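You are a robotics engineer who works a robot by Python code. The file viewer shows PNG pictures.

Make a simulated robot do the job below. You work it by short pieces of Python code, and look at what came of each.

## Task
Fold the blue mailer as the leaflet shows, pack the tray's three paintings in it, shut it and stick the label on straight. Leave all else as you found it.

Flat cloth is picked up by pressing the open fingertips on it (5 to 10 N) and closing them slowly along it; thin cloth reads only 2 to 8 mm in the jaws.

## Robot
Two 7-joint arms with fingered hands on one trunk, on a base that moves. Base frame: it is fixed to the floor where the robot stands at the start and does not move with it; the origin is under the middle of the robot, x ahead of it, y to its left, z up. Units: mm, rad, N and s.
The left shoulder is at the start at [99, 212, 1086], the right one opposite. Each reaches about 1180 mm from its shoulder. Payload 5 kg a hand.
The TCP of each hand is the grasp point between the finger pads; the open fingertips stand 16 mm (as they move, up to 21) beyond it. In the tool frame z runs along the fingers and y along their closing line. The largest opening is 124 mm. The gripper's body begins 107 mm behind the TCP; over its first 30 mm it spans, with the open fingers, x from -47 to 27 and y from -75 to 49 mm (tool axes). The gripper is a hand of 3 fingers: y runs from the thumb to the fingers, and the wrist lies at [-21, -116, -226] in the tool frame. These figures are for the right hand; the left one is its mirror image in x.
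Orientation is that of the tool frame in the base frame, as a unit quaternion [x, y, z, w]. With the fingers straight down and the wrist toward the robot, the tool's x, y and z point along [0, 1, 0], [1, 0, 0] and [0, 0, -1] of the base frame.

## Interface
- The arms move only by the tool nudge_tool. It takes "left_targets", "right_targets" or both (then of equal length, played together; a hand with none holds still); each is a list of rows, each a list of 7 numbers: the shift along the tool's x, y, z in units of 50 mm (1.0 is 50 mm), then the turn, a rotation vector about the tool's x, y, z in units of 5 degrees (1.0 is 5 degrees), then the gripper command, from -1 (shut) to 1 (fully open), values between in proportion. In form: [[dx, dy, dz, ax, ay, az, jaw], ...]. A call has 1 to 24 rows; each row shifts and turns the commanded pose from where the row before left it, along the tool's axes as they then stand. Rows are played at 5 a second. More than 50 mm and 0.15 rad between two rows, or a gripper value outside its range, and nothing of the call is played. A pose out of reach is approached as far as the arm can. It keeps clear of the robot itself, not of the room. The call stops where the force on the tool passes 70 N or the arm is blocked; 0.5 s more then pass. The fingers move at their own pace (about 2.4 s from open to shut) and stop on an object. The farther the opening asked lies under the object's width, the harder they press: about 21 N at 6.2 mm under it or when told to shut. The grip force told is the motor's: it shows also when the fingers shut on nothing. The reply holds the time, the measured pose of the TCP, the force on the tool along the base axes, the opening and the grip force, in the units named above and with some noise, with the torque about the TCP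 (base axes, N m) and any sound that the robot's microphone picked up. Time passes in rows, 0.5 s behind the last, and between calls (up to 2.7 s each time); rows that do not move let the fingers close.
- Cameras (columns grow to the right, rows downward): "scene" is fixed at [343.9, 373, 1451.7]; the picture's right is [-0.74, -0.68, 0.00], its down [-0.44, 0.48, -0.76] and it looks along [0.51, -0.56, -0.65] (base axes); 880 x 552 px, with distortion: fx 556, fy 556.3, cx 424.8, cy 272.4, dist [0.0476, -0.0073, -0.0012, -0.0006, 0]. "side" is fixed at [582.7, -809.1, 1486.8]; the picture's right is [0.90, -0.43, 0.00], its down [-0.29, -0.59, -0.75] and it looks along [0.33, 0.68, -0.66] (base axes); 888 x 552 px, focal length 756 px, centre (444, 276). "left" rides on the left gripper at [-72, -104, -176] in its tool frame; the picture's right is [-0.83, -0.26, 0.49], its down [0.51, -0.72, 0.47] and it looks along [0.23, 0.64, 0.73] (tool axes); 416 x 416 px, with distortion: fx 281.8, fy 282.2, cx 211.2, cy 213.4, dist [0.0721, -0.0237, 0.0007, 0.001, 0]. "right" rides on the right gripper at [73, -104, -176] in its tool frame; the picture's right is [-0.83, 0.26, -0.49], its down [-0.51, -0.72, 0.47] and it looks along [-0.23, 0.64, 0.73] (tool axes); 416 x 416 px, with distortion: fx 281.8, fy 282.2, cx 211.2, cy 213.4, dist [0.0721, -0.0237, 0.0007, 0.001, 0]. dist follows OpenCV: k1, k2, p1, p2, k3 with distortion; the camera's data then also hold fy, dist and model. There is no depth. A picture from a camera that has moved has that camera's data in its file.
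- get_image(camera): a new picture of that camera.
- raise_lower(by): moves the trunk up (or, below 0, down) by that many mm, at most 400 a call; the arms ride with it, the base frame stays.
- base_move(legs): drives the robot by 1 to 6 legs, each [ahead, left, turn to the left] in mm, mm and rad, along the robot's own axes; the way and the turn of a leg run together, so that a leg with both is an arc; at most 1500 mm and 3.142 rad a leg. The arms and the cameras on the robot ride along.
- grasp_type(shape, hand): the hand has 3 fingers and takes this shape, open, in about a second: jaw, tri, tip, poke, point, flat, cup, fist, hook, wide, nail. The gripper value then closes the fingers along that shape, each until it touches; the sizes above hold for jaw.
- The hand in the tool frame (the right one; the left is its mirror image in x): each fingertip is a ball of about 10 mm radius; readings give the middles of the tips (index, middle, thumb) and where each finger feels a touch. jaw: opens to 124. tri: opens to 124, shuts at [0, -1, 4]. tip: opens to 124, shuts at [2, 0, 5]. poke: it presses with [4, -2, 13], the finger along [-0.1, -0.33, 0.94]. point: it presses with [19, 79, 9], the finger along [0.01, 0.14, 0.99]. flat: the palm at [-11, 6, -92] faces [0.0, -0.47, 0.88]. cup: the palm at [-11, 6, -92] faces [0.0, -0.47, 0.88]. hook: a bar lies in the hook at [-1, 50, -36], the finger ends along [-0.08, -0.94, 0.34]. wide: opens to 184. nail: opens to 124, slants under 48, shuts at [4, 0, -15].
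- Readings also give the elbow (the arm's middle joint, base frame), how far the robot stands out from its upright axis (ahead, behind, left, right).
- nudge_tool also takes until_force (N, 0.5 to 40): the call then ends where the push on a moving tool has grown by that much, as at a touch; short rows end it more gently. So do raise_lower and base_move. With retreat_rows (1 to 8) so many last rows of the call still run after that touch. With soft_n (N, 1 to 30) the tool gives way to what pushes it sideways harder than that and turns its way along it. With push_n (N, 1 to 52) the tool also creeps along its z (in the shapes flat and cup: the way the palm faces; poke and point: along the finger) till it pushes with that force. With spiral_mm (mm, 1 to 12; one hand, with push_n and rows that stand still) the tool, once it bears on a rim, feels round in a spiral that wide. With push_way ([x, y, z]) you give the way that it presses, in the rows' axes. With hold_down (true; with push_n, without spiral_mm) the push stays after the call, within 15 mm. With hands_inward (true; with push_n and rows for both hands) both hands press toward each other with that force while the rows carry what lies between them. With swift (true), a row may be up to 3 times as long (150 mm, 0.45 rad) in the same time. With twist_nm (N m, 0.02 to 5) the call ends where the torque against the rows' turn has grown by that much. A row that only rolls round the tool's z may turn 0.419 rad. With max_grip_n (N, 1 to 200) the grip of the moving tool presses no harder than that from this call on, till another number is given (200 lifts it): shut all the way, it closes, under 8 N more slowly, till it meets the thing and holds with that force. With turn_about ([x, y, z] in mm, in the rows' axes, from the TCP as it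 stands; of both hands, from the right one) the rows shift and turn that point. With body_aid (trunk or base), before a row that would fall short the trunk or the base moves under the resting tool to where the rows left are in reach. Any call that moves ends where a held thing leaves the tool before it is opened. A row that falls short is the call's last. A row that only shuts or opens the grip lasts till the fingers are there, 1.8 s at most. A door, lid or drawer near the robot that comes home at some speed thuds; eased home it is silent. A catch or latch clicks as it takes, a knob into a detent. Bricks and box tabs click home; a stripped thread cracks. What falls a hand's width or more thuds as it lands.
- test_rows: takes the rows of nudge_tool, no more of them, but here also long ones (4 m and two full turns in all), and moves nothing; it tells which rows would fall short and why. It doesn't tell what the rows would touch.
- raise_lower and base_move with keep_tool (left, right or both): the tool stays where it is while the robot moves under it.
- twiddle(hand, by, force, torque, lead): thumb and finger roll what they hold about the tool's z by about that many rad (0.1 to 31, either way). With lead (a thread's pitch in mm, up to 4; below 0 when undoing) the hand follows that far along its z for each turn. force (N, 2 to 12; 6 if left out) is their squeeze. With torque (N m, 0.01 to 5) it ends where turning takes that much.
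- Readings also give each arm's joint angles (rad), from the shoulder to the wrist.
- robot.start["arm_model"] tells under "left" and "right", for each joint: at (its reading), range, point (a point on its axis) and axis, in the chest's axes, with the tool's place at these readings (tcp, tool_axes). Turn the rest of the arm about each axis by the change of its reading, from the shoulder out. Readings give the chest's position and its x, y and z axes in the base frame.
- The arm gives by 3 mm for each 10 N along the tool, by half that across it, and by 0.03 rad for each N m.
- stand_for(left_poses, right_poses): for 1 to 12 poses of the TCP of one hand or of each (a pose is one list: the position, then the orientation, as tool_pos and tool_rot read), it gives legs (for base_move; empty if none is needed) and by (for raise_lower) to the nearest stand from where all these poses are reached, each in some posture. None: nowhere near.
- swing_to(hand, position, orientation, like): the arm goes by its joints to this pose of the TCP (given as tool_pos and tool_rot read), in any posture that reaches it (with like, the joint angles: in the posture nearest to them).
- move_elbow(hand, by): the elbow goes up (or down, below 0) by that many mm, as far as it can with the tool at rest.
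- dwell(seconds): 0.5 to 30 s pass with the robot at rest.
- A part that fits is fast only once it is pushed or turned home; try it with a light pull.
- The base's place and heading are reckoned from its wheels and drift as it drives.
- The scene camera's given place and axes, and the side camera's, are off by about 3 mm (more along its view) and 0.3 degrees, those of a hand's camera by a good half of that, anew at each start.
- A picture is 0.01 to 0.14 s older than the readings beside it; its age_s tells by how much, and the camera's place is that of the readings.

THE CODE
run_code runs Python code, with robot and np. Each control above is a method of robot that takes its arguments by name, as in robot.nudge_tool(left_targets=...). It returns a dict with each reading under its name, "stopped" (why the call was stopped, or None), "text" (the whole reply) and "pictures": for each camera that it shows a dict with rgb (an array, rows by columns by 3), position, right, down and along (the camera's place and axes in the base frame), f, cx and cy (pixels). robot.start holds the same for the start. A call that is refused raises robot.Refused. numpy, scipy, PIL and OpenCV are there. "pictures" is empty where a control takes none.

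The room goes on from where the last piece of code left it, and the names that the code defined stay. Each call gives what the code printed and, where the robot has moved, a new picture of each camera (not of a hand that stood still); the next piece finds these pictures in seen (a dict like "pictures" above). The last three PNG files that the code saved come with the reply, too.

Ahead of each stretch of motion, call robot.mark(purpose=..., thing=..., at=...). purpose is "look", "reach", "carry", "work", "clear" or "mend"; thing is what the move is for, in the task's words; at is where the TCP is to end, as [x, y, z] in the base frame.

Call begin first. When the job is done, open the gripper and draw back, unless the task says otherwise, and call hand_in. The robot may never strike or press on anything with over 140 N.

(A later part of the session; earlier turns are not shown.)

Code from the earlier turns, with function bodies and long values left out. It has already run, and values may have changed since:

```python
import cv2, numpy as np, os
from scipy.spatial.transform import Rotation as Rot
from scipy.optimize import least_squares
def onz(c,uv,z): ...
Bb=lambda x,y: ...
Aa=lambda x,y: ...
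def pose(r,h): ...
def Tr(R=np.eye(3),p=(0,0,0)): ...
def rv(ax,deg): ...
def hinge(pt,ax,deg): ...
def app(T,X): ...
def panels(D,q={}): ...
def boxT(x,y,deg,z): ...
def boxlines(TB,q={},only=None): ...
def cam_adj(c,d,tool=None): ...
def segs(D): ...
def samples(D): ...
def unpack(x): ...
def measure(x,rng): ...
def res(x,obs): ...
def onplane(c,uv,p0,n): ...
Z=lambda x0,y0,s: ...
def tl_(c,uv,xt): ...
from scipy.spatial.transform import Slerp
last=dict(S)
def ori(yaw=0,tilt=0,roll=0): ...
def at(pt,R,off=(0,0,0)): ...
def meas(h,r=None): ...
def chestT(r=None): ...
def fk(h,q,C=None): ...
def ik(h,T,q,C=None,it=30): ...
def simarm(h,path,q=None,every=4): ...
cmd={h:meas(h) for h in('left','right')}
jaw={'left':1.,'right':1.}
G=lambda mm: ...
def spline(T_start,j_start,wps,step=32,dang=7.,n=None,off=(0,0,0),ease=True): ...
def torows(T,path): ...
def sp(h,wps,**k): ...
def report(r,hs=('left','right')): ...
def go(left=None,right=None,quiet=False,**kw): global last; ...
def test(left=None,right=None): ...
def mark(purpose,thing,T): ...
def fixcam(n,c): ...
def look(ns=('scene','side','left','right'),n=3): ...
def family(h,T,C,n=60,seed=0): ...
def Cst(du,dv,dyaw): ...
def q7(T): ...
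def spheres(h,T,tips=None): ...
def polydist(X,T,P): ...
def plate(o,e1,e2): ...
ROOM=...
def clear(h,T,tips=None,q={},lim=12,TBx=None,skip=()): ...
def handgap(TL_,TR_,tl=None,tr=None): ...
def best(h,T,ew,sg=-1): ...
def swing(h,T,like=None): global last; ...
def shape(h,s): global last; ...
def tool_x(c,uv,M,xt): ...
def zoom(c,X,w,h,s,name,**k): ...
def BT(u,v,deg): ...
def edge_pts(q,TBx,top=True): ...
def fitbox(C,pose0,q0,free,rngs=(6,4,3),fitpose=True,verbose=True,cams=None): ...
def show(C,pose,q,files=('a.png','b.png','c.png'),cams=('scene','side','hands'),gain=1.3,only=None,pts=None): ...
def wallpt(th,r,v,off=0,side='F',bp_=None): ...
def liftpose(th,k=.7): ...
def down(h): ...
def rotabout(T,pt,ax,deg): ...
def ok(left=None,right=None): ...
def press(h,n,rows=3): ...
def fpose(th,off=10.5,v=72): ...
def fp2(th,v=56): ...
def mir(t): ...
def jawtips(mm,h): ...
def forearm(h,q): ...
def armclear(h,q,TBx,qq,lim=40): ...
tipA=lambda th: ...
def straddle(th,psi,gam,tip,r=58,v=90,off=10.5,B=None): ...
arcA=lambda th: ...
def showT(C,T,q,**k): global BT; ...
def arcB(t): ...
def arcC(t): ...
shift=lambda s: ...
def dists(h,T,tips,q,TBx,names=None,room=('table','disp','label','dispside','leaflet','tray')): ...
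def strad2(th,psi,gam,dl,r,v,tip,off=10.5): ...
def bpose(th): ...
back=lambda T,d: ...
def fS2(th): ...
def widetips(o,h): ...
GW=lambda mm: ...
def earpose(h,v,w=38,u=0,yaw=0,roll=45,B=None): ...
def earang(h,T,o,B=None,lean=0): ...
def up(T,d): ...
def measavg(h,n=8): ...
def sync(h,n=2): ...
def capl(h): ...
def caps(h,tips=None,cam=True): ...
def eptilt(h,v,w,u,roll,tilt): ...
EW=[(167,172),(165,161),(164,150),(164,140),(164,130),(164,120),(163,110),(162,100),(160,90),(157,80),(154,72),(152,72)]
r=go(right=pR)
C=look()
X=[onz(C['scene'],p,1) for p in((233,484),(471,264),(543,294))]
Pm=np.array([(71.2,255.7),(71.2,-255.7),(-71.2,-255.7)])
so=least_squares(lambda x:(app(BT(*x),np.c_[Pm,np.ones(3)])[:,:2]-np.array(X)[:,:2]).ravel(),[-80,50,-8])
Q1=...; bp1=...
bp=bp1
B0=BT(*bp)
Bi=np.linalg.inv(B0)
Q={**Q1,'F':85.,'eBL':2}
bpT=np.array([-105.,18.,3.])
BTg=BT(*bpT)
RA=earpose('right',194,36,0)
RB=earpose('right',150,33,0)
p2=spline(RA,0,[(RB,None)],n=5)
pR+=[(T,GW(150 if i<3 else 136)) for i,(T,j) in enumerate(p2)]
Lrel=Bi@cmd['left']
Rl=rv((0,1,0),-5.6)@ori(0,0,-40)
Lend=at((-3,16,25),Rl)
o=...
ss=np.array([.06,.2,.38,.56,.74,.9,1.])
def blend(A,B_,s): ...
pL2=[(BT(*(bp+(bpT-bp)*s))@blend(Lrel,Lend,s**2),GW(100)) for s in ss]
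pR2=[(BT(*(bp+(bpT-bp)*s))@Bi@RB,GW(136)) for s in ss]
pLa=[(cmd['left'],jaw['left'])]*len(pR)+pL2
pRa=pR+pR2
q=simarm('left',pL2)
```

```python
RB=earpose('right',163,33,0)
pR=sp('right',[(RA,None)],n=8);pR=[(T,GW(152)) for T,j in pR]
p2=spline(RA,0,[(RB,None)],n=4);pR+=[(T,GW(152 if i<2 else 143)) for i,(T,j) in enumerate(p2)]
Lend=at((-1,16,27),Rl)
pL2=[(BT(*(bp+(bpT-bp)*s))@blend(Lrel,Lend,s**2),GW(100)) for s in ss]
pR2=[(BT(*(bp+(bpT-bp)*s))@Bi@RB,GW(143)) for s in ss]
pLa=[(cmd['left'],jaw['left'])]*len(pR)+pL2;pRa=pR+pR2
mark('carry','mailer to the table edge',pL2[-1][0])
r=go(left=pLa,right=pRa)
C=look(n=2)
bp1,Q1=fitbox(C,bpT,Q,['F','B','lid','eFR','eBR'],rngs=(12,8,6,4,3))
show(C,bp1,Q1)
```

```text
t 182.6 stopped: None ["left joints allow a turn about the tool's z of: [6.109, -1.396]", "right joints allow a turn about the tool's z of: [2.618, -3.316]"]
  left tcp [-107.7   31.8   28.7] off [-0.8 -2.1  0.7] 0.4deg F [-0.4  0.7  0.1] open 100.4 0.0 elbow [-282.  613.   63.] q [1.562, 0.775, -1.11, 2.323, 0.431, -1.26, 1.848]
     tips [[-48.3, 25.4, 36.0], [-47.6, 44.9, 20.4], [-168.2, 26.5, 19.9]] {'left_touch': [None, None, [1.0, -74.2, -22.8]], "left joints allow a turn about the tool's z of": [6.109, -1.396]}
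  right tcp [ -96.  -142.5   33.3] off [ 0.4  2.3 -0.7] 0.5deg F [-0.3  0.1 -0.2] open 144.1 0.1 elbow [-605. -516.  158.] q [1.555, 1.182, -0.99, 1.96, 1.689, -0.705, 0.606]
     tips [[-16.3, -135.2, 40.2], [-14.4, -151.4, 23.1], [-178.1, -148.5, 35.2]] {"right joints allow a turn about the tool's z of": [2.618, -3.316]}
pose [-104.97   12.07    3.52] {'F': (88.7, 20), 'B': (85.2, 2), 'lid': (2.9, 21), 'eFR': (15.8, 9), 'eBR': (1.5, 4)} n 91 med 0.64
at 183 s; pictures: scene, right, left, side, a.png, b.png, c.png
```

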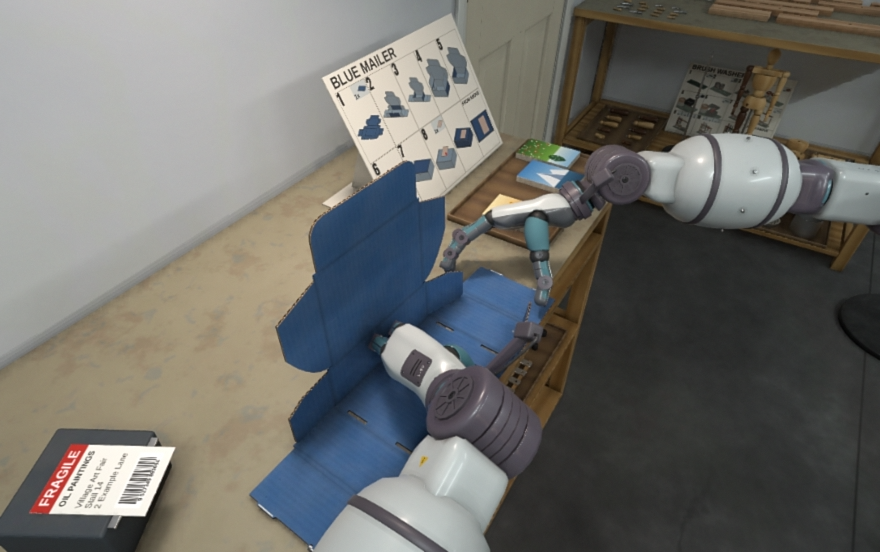

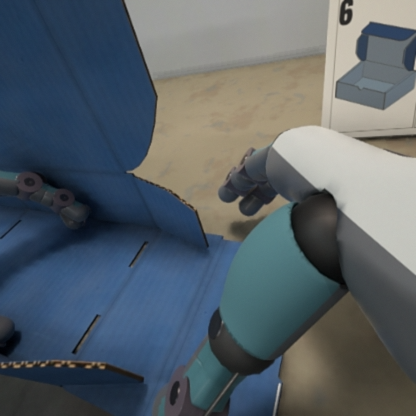

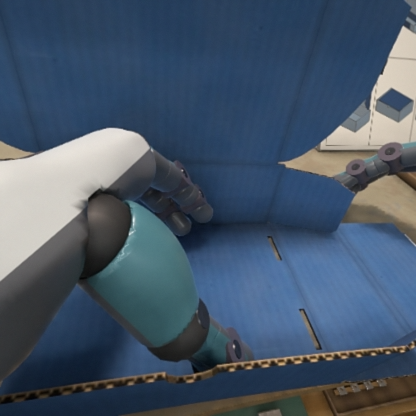

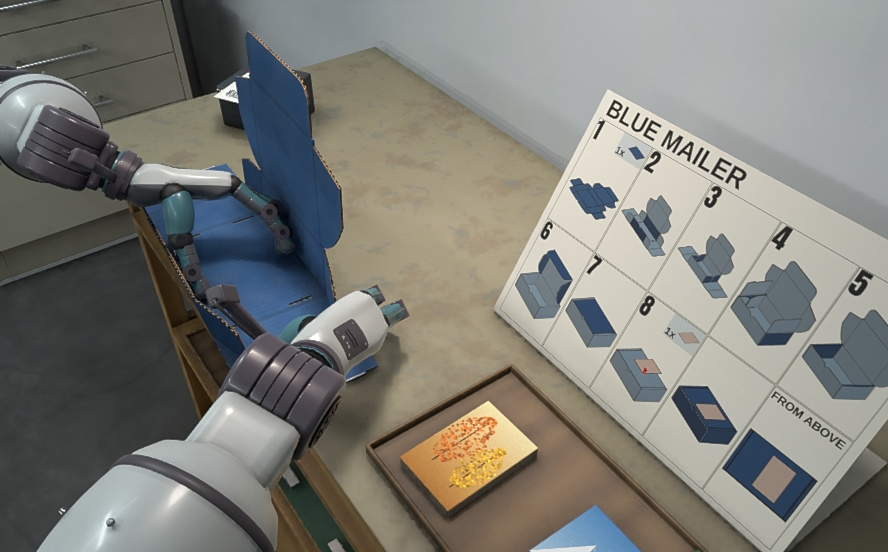

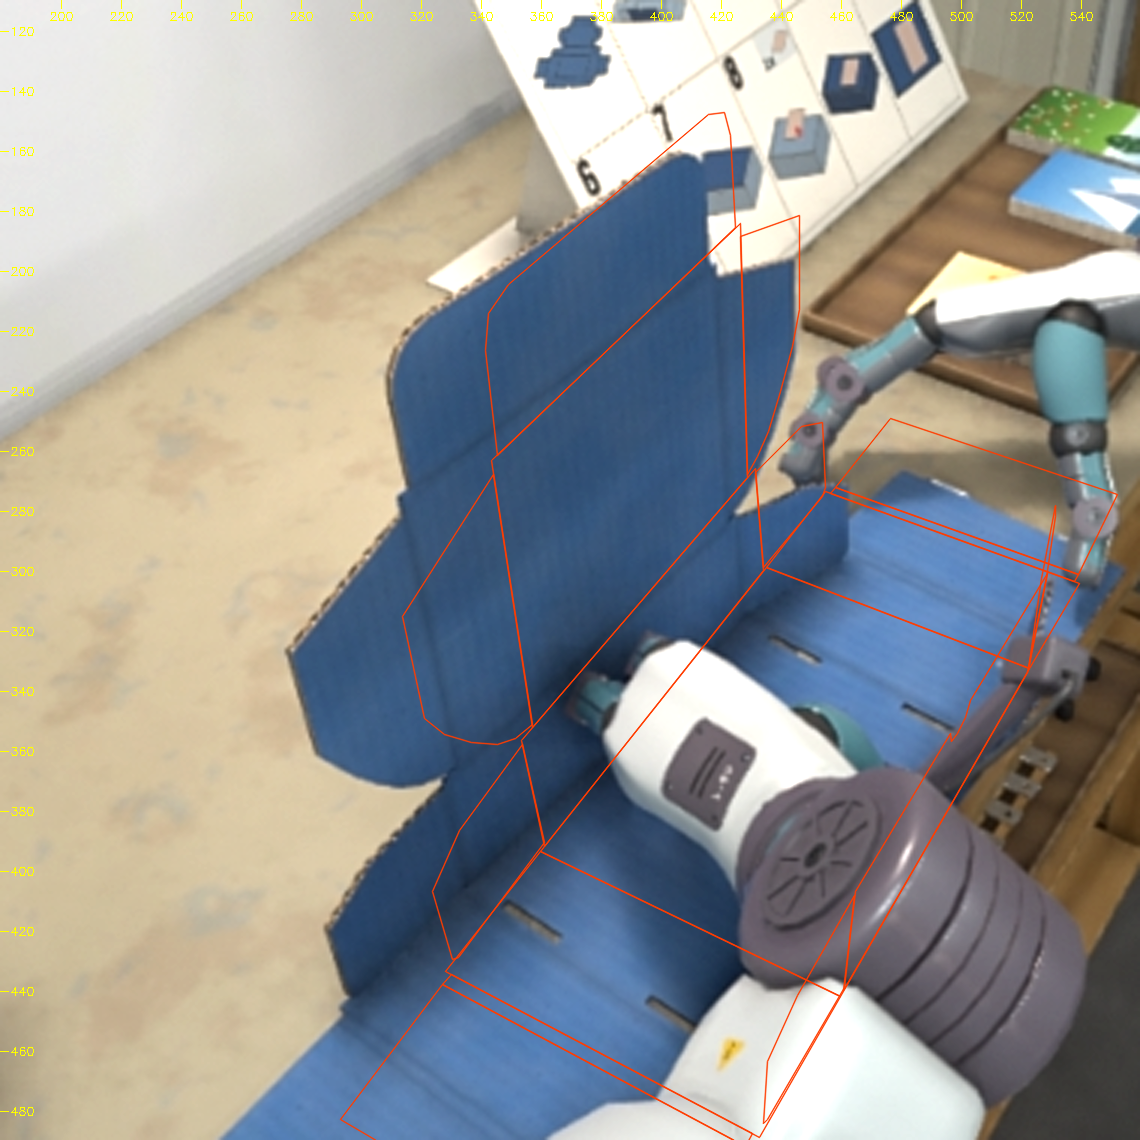

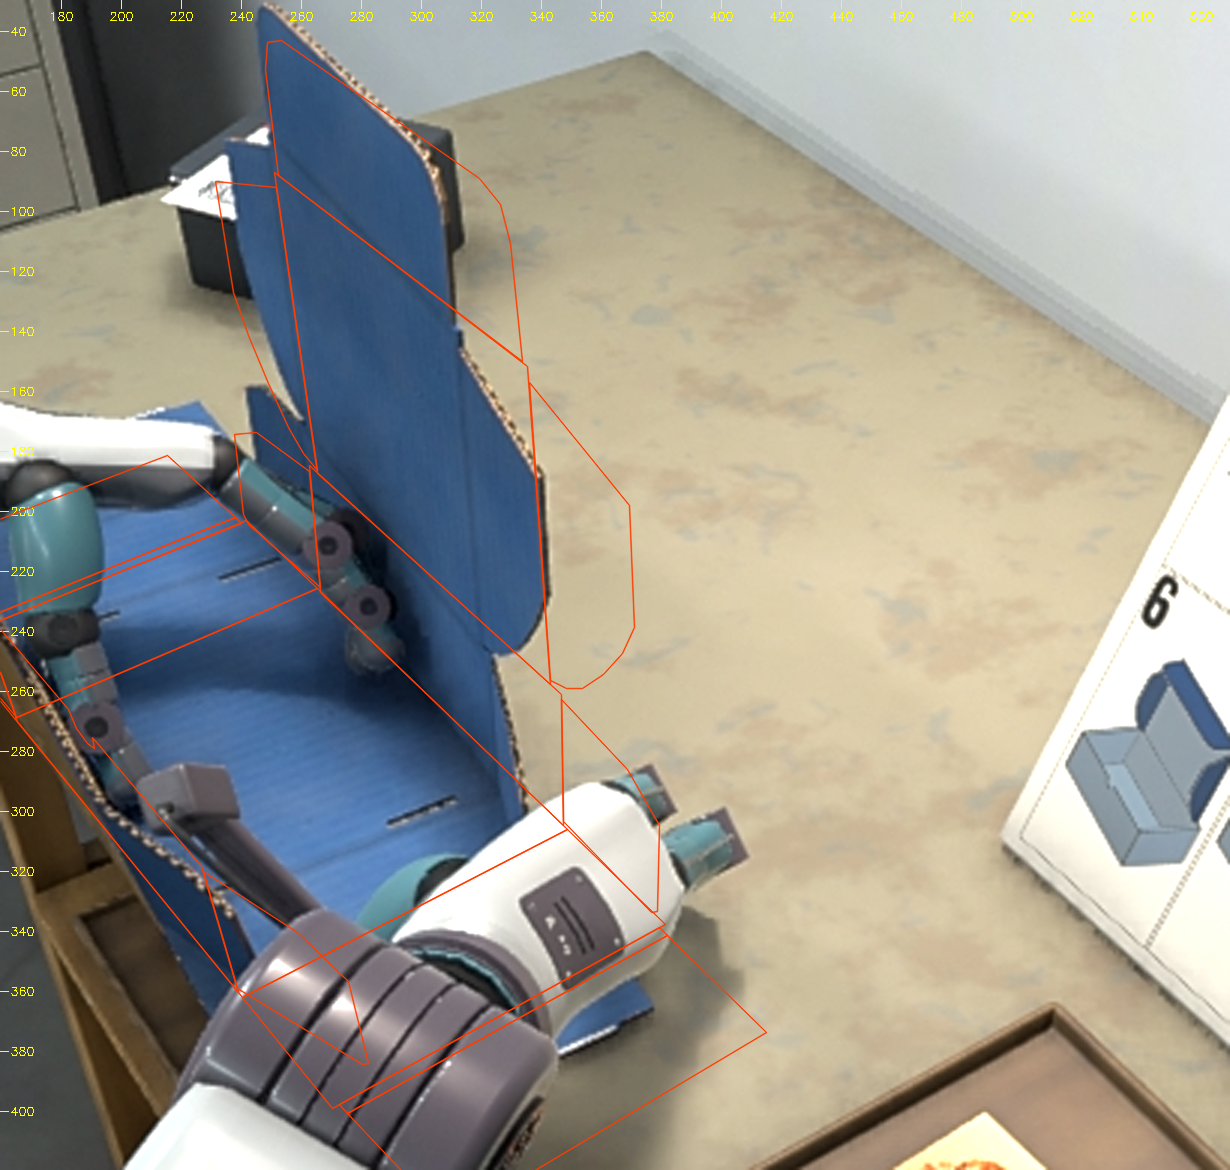

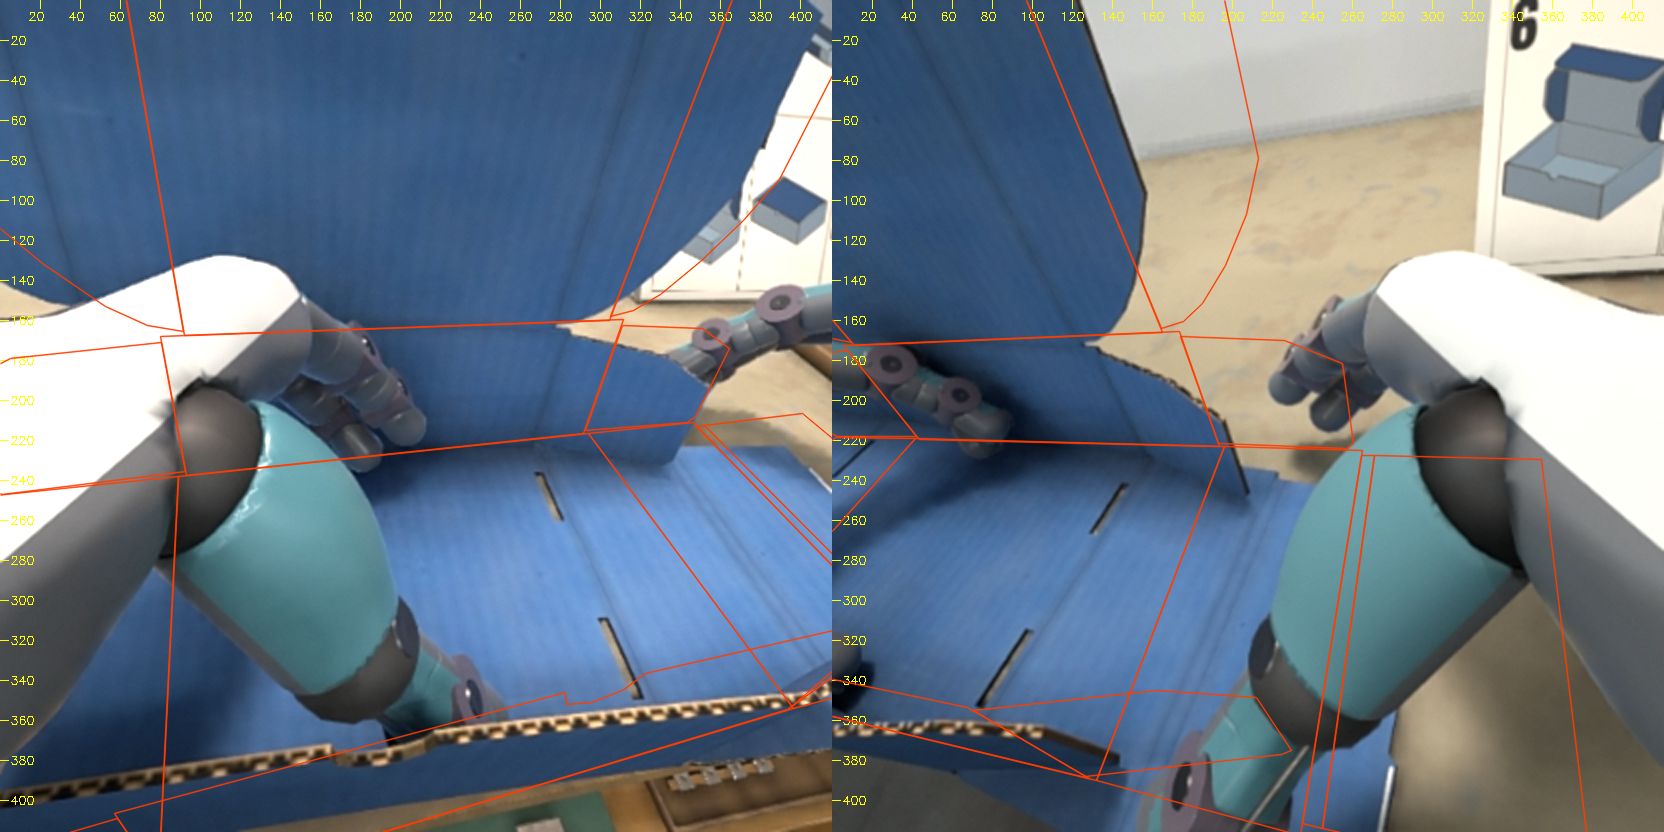

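```python
C=look()
bp1,Q1=fitbox(C,[-103,60,-3.5],Q,['F','B','lid','eFR','eBR'],rngs=(10,8,6,4,3))
show(C,bp1,Q1,files=('a.png','c.png'),cams=('scene','hands'))
Bt=BT(-114,bp1[1],0.5)
for v,w,roll in((195,60,45),(165,33,45),(82,35,45),(165,33,55),(165,33,35)):
    T=earpose('left',v,w,roll=roll,B=Bt);q,e,pts=ik('left',T,np.array(last['left_joint angles']));print(v,roll,q.round(2),round(e,3),pts[3].round(),pts[5].round())
print(chestT()[:3,3])
```

```text
pose [-101.86   58.24   -3.41] {'F': (82.2, 54), 'B': (87.0, 7), 'lid': (1.0, 5), 'eFR': (16.9, 32), 'eBR': (17.2, 43)} n 477 med 0.32
195 45 [ 1.47  1.42 -0.97  2.38  0.94 -0.67  1.62] 0.0 [-465.  804.  216.] [-233.  427.  205.]
165 45 [ 1.44  1.33 -0.99  2.38  0.8  -0.72  1.69] 0.0 [-439.  789.  185.] [-233.  397.  178.]
82 45 [ 1.49  1.1  -1.01  2.37  0.69 -0.93  1.78] 0.0 [-369.  732.  125.] [-232.  314.  180.]
165 55 [ 1.33  1.37 -0.97  2.35  0.71 -0.49  1.83] 0.0 [-460.  798.  188.] [-233.  419.  146.]
165 35 [ 1.54  1.27 -1.02  2.39  0.84 -0.96  1.61] 0.0 [-411.  774.  179.] [-232.  369.  206.]
[-684.86888988  151.65700686  280.2       ]
at 183 s; pictures: a.png, c.png
```

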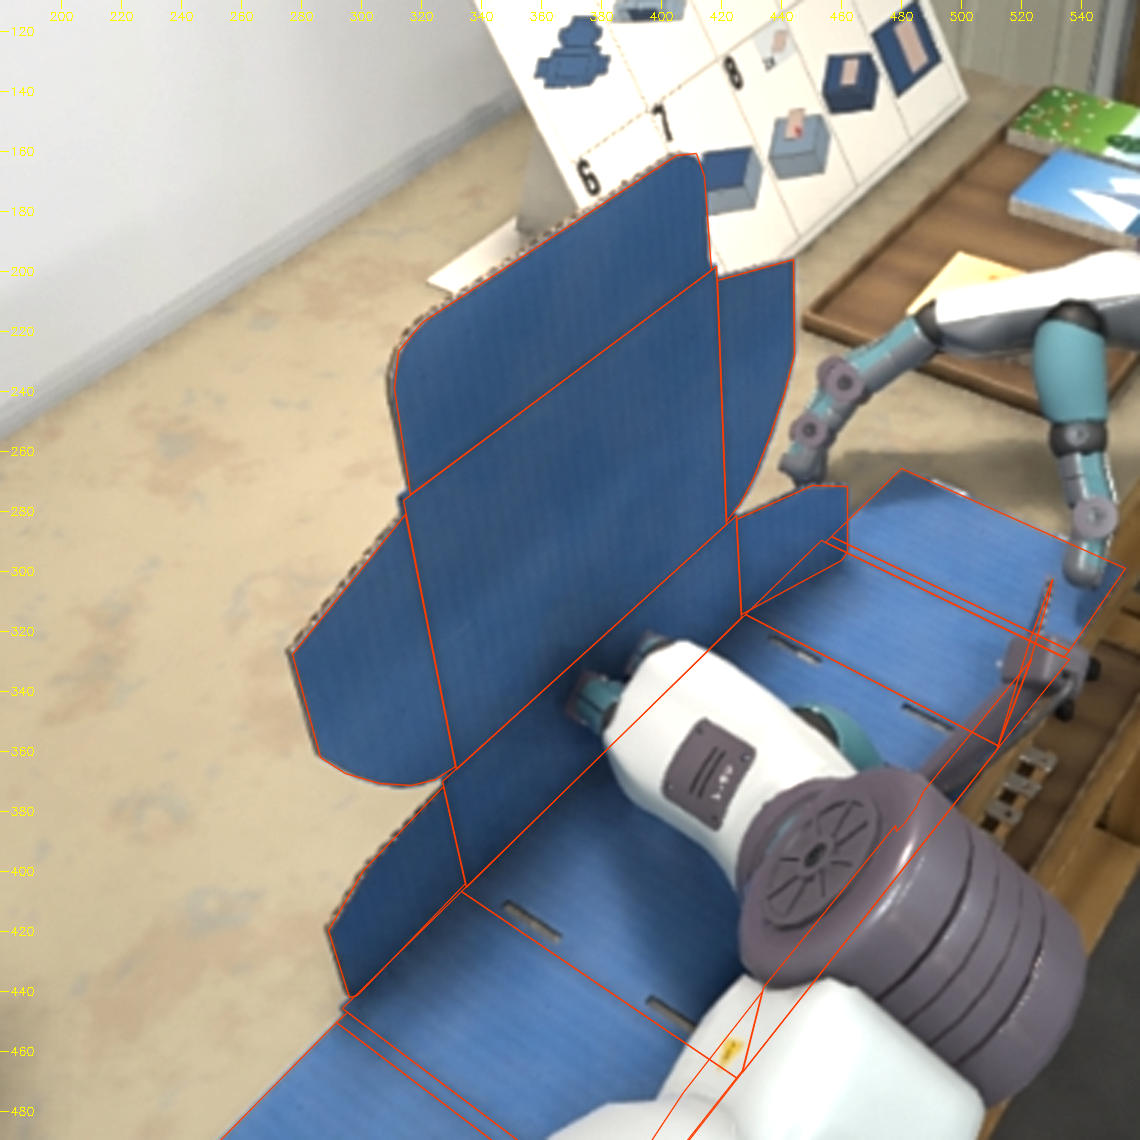

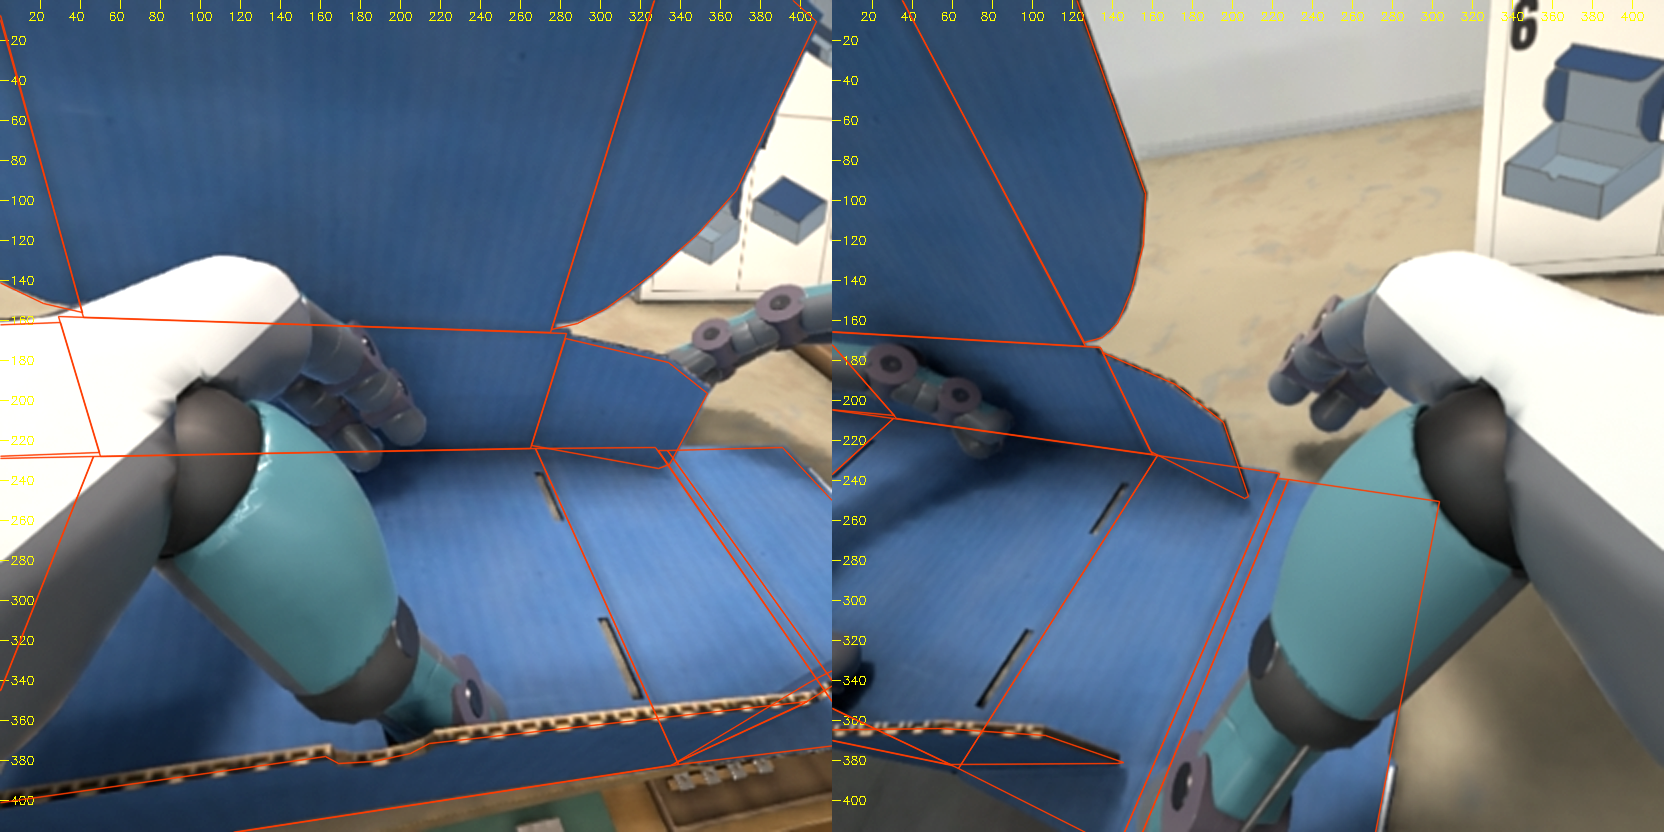

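```python
bp=bp1;B0=BT(*bp);Bi=np.linalg.inv(B0);Q={**Q1}
bpT=np.array([-113.,58.,.8]);BTg=BT(*bpT)
RB=earpose('right',164,32,-5);RC=earpose('right',162,32,2)
pR=sp('right',[(earpose('right',185,33,-5),None),(RB,None)],n=6)
for i,(T,j) in enumerate(pR): print(i,app(Bi,T[:3,3]).round(),clear('right',T,widetips(143,'right'),Q,TBx=B0,lim=9))
Lrel=Bi@cmd['left'];print(Lrel[:3,3])
Lend=at((-3.5,-12,26),Rl)
ss=np.array([.15,.4,.68,.9,1.])
pL2=[(BT(*(bp+(bpT-bp)*s))@blend(Lrel,Lend,s),GW(100)) for s in ss]
pR2=[(BT(*(bp+(bpT-bp)*s))@Bi@blend(RB,RC,min(1,2*s)),GW(143)) for s in ss]
pLa=[(cmd['left'],jaw['left'])]*len(pR)+pL2;pRa=pR+pR2
mark('carry','mailer to the table edge',pL2[-1][0])
r=go(left=pLa,right=pRa)
C=look(n=2)
bp1,Q1=fitbox(C,(bpT+bp)/2,Q,['F','B','lid','eFR','eBR'],rngs=(12,8,6,4,3))
show(C,bp1,Q1,files=('a.png','c.png'),cams=('scene','hands'))
```

```text
0 [  11. -200.   33.] {}
1 [   1. -194.   33.] {}
2 [  -5. -187.   33.] {'eBR': ('i3', 7.6), 'iR': ('m3', 9.0)}
3 [  -5. -177.   33.] {'eBR': ('i2', 3.4)}
4 [  -5. -168.   32.] {'eFR': ('t2', 2.4), 'eBR': ('i2', -0.6), 'oR': ('m3', 8.8), 'sR': ('m3', 8.9)}
5 [  -5. -164.   32.] {'eFR': ('t2', -0.9), 'eBR': ('i2', -2.2), 'oR': ('m3', 8.5)}
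[ -3.51735429 -24.56525924  27.        ]
t 185.3 stopped: None ["left joints allow a turn about the tool's z of: [6.109, -1.396]", "right joints allow a turn about the tool's z of: [2.443, -3.491]"]
  left tcp [-115.7   43.7   27.1] off [ 0.6 -2.2  0.1] 0.3deg F [ 1.2 -0.1  0.7] open 98.1 0.1 elbow [-295.  635.   72.] q [1.559, 0.824, -1.11, 2.344, 0.464, -1.203, 1.82]
     tips [[-56.7, 34.7, 34.4], [-55.2, 54.2, 18.8], [-174.5, 41.1, 18.9]] {'left_touch': [None, [15.9, 83.1, -11.8], [0.2, -75.0, -23.0]], "left joints allow a turn about the tool's z of": [6.109, -1.396]}
  right tcp [-108.3 -102.8   33.2] off [0.4 1.1 0.2] 0.3deg F [-0.6 -0.3 -0.1] open 144.1 0.1 elbow [-595. -512.  158.] q [1.587, 1.173, -1.045, 2.058, 1.497, -0.668, 0.841]
     tips [[-28.4, -98.4, 39.7], [-27.1, -114.7, 22.5], [-190.5, -105.9, 35.6]] {"right joints allow a turn about the tool's z of": [2.443, -3.491]}
pose [-111.14   66.96   -5.23] {'F': (81.6, 58), 'B': (85.4, 10), 'lid': (1.6, 7), 'eFR': (23.4, 33), 'eBR': (16.7, 46)} n 484 med 0.35
at 185 s; pictures: scene, right, left, side, a.png, c.png
```

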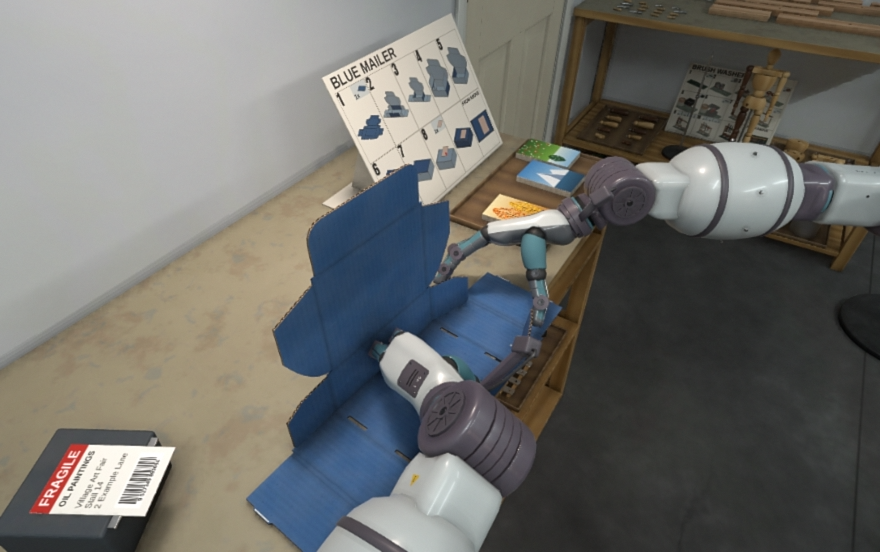

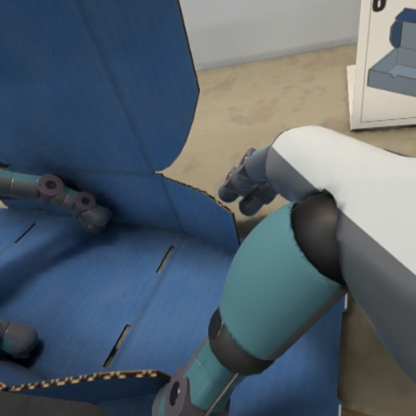

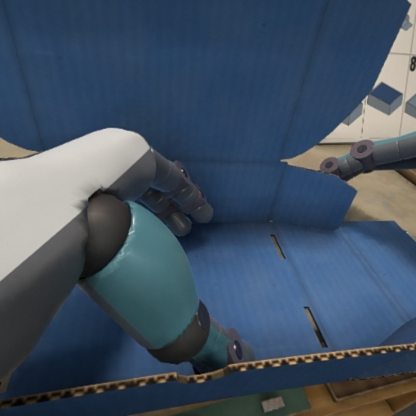

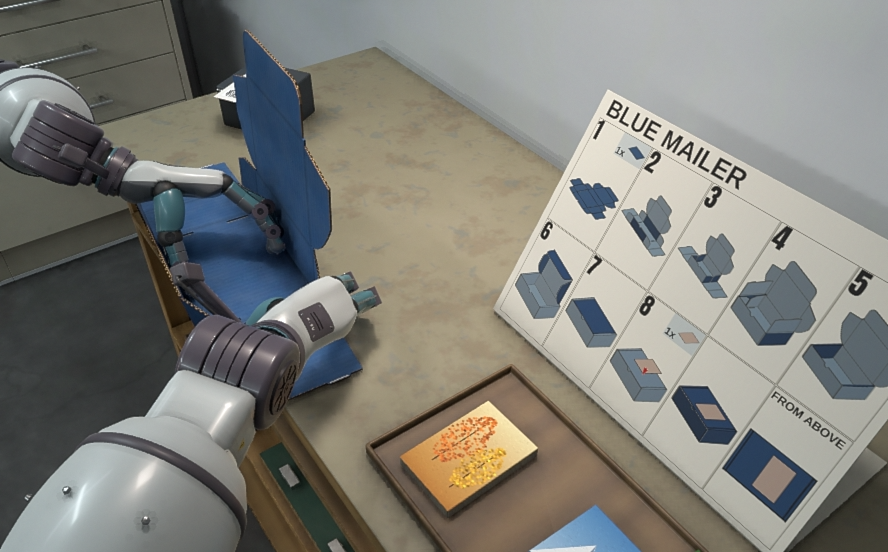

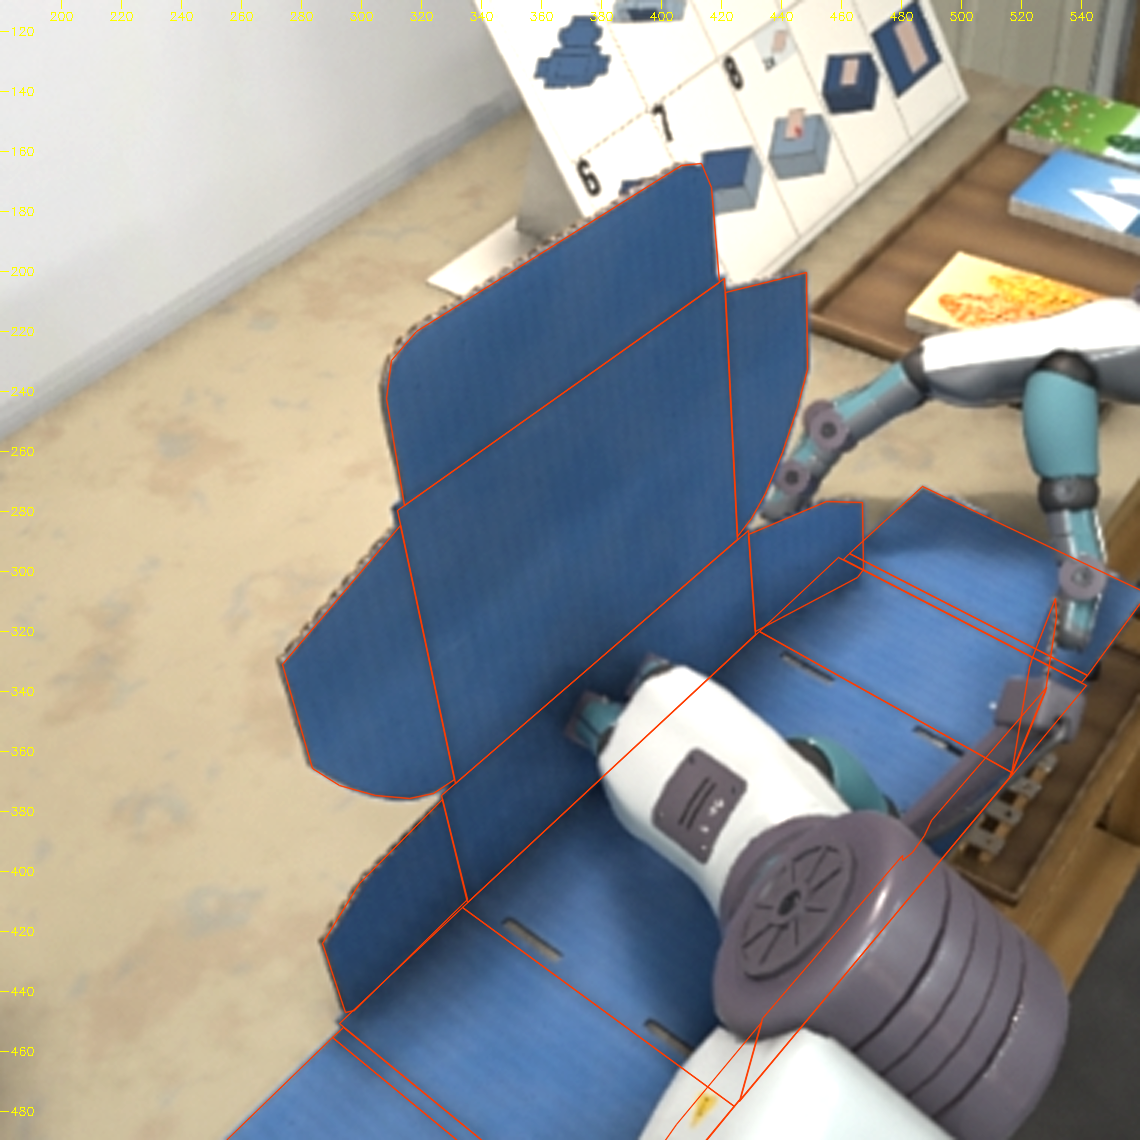

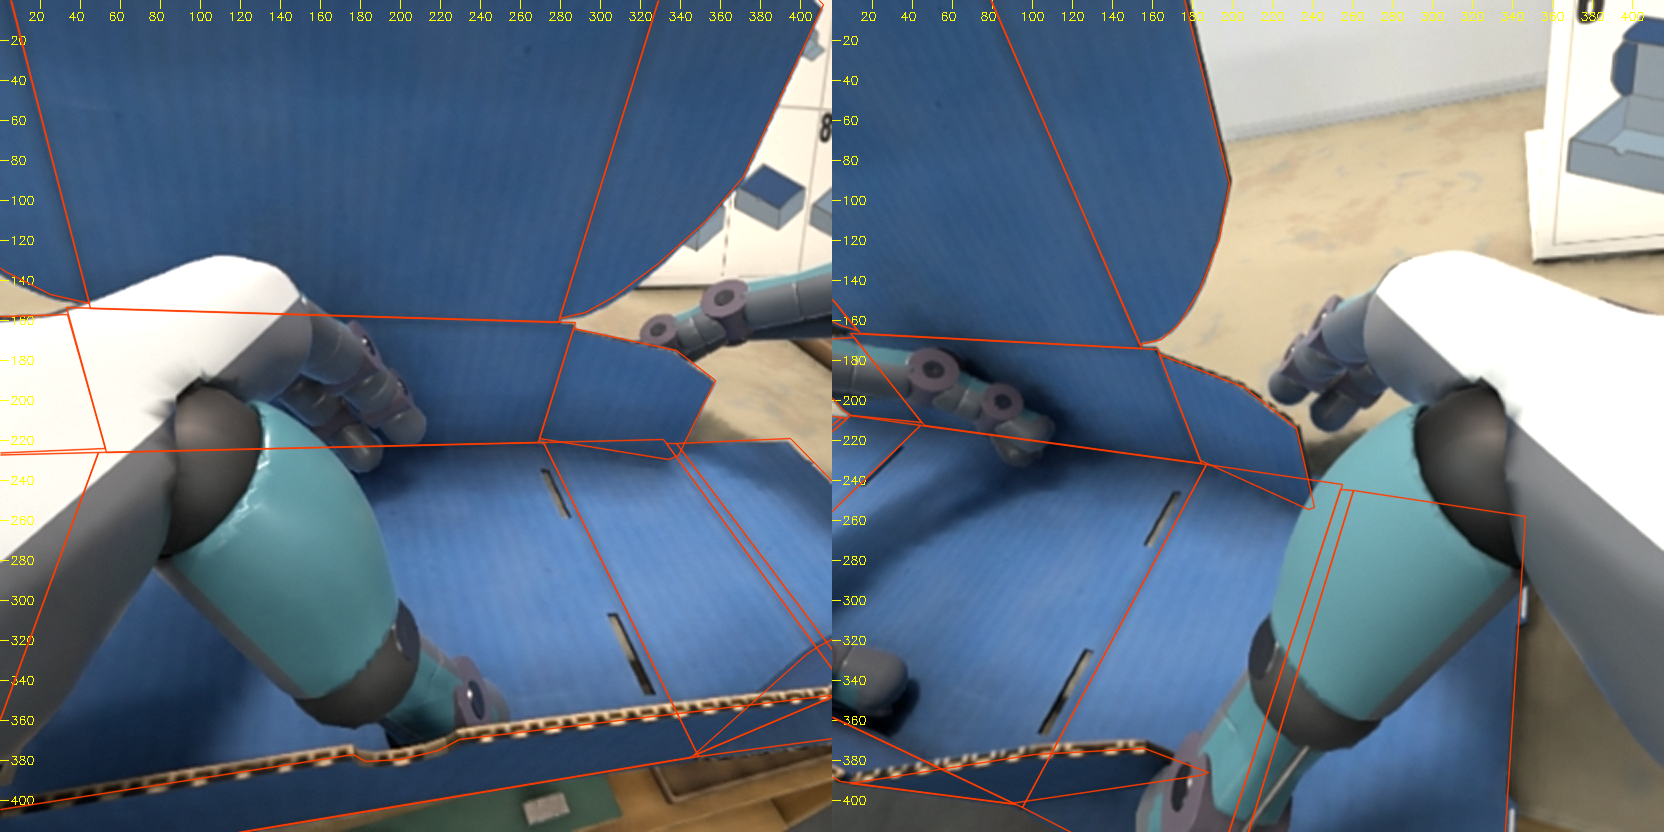

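```python
mark('work','hold the mailer down',cmd['left'])
Lpre=cmd['left'].copy()
r=press('left',15,rows=6)
C=look(n=2)
bp,Q=fitbox(C,bp1,Q1,['F','B','lid','eFR','eBR'],rngs=(6,4,3))
B0=BT(*bp);Bi=np.linalg.inv(B0)
show(C,bp,Q,files=('c.png',),cams=('hands',))
print([app(Bi@meas('left'),t).round(1) for t in last['left_fingertips']],app(Bi,cmd['right'][:3,3]))
```

```text
t 187.0 stopped: None ["left joints allow a turn about the tool's z of: [6.109, -1.396]"]
  left tcp [-115.9   44.5   23.5] off [0. 0. 0.] 0.0deg F [ 2.3  1.5 15.7] open 100.8 0.0 elbow [-294.  633.   69.] q [1.548, 0.829, -1.108, 2.339, 0.461, -1.189, 1.819]
     tips [[-56.9, 35.6, 30.6], [-55.5, 53.4, 14.6], [-175.8, 39.9, 16.1]] {'left_mean force': [1.07, 2.35, 11.91], 'left_still pressing with': 15, 'left_touch': [None, [21.0, 60.1, 15.7], [5.4, -67.0, 14.4]], "left joints allow a turn about the tool's z of": [6.109, -1.396]}
pose [-110.98   66.87   -5.21] {'F': (82.9, 69), 'B': (85.0, 8), 'lid': (1.5, 7), 'eFR': (23.5, 22), 'eBR': (16.5, 46)} n 496 med 0.31
[array([ 56.7, -26.2,  29.6]), array([56.5, -8.3, 13.6]), array([-62.1, -32.8,  15.1])] [  17.73483532 -169.92126144   32.        ]
at 187 s; pictures: scene, left, side, c.png
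```

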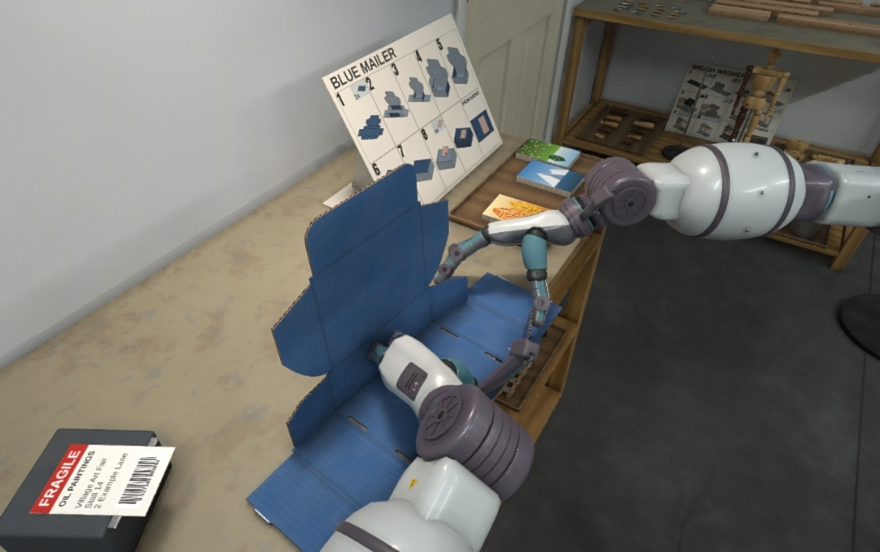

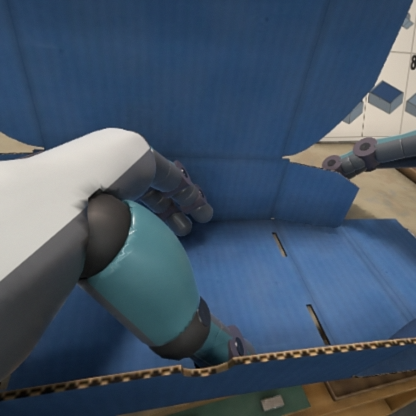

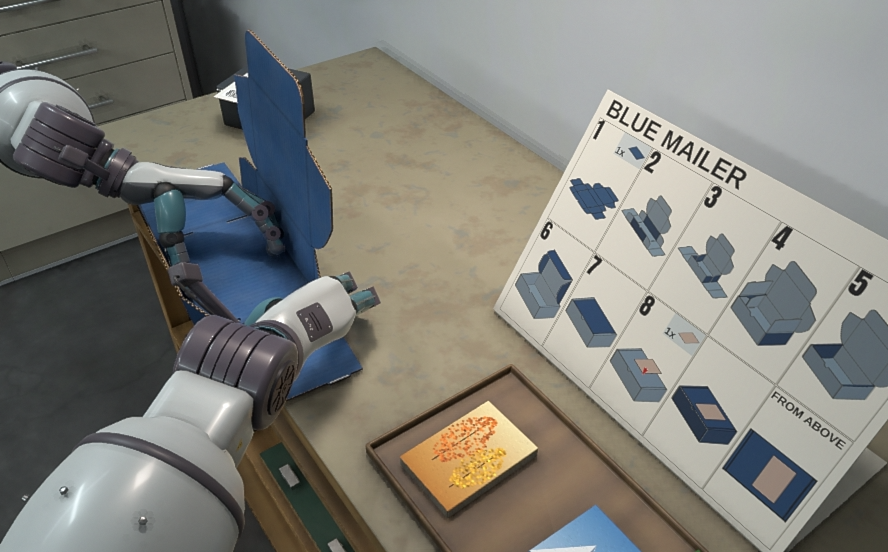

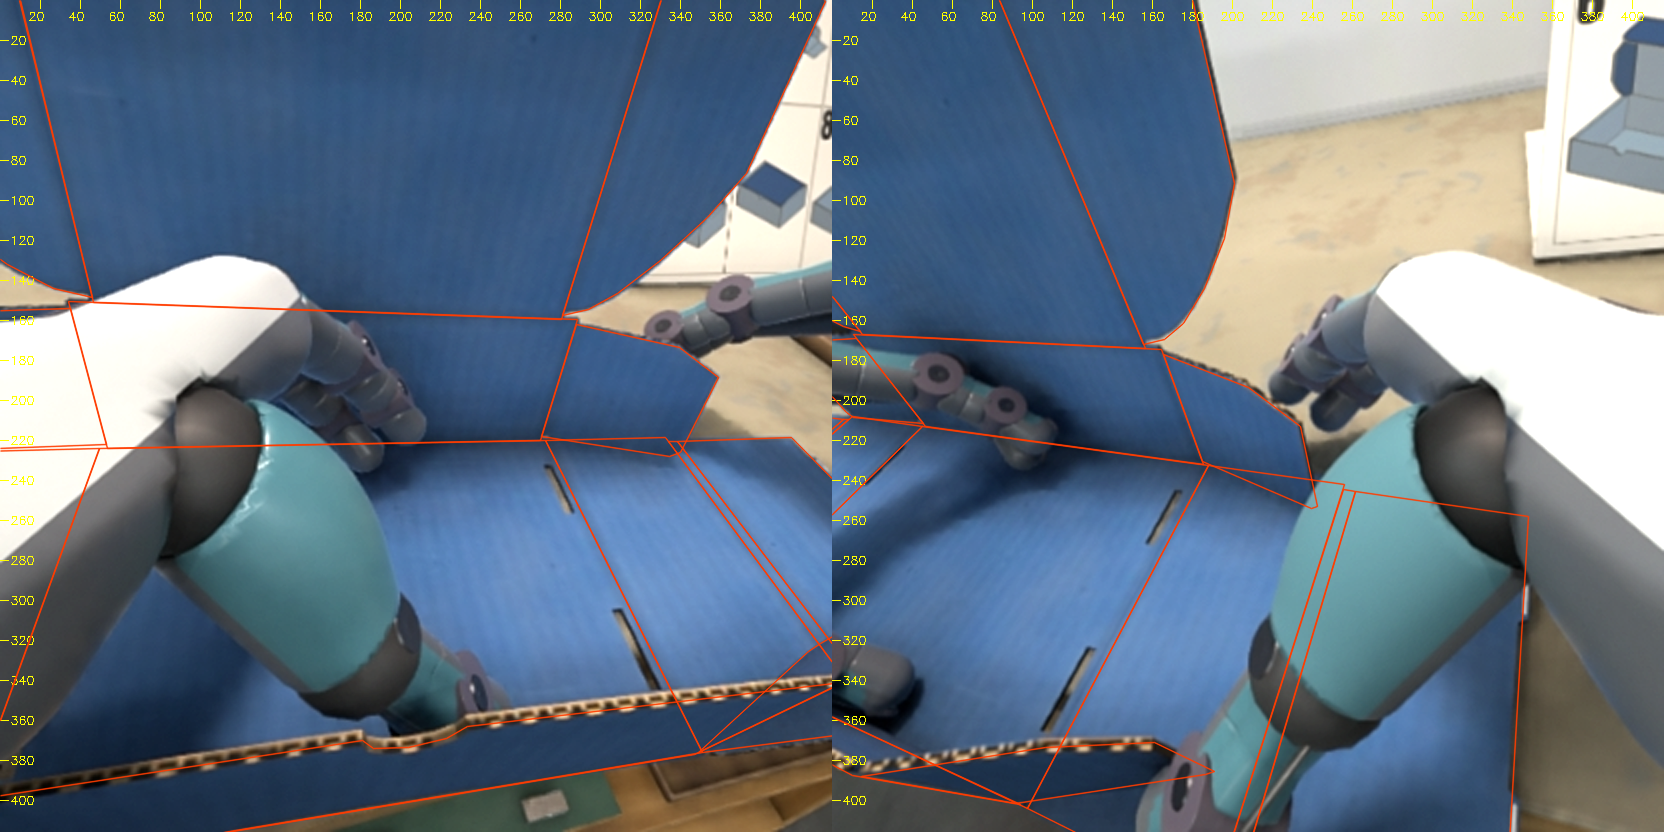

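```python
R0=cmd['right'].copy()
EW=[(166,134),(162,124),(159,114),(157,104),(156,94),(154,84),(152,74),(149,64),(146,56),(144,54),(143,54)]
pR=[(blend(R0,earpose('right',v,34,-1,yaw=-2*min(1,i/8)),min(1,(i+1)/4)),GW(o)) for i,(v,o) in enumerate(EW)]
print([earang('right',T,(j+1)*92,lean=5) for T,j in pR[-3:]])
mark('work','right ears of the mailer',pR[-1][0])
r=go(right=pR);report(r,['left'])
C=look(n=1)
bp1,Q1=fitbox(C,bp,{**Q,'eFR':60,'eBR':62},['B','lid'],rngs=(6,4,3))
show(C,bp1,Q1,files=('a.png','c.png'),cams=('scene','hands'))
print(last['right_fingertips'])
```

```text
[[(64, 53, 37), (49, 64, 19), (58, 54, 32)], [(67, 52, 37), (51, 63, 19), (61, 53, 32)], [(68, 52, 37), (52, 62, 19), (62, 53, 32)]]
t 189.7 stopped: None ["right joints allow a turn about the tool's z of: [2.094, -0.349]"]
  right tcp [-125.7  -75.    36.5] off [-0.8  0.4  1.5] 0.5deg F [ 0.2 -1.3  0.5] open 95.2 4.8 elbow [-604. -513.  156.] q [1.543, 1.178, -1.03, 2.197, 1.14, -0.686, 1.267]
     tips [[-71.8, -72.8, 37.2], [-75.2, -88.6, 22.0], [-182.0, -64.8, 33.7]] {'right_touch': [[13.0, 48.4, 9.9], None, [6.1, -52.4, 8.8]], "right joints allow a turn about the tool's z of": [2.094, -0.349]}
t 189.7 stopped: None ["right joints allow a turn about the tool's z of: [2.094, -0.349]"]
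  left tcp [-115.9   44.1   23.2] off [ 0.  -0.4 -0.3] 0.5deg F [ 2.1 -0.6 14.7] open 98.4 0.0 elbow [-293.  631.   69.] q [1.55, 0.824, -1.107, 2.337, 0.466, -1.197, 1.824]
     tips [[-56.7, 35.5, 29.9], [-55.3, 54.6, 15.4], [-177.1, 41.7, 15.6]] {'left_still pressing with': 15, 'left_touch': [None, [20.6, 59.9, 15.8], [7.2, -68.2, 13.3]]}
pose [-110.96   66.61   -5.16] {'B': (84.0, 15), 'lid': (1.3, 8)} n 473 med 0.35
[[6.9, 53.2, 6.3], [-15.2, 51.8, 5.6], [0.1, -57.1, 3.8]]
at 190 s; pictures: scene, right, side, a.png, c.png
```

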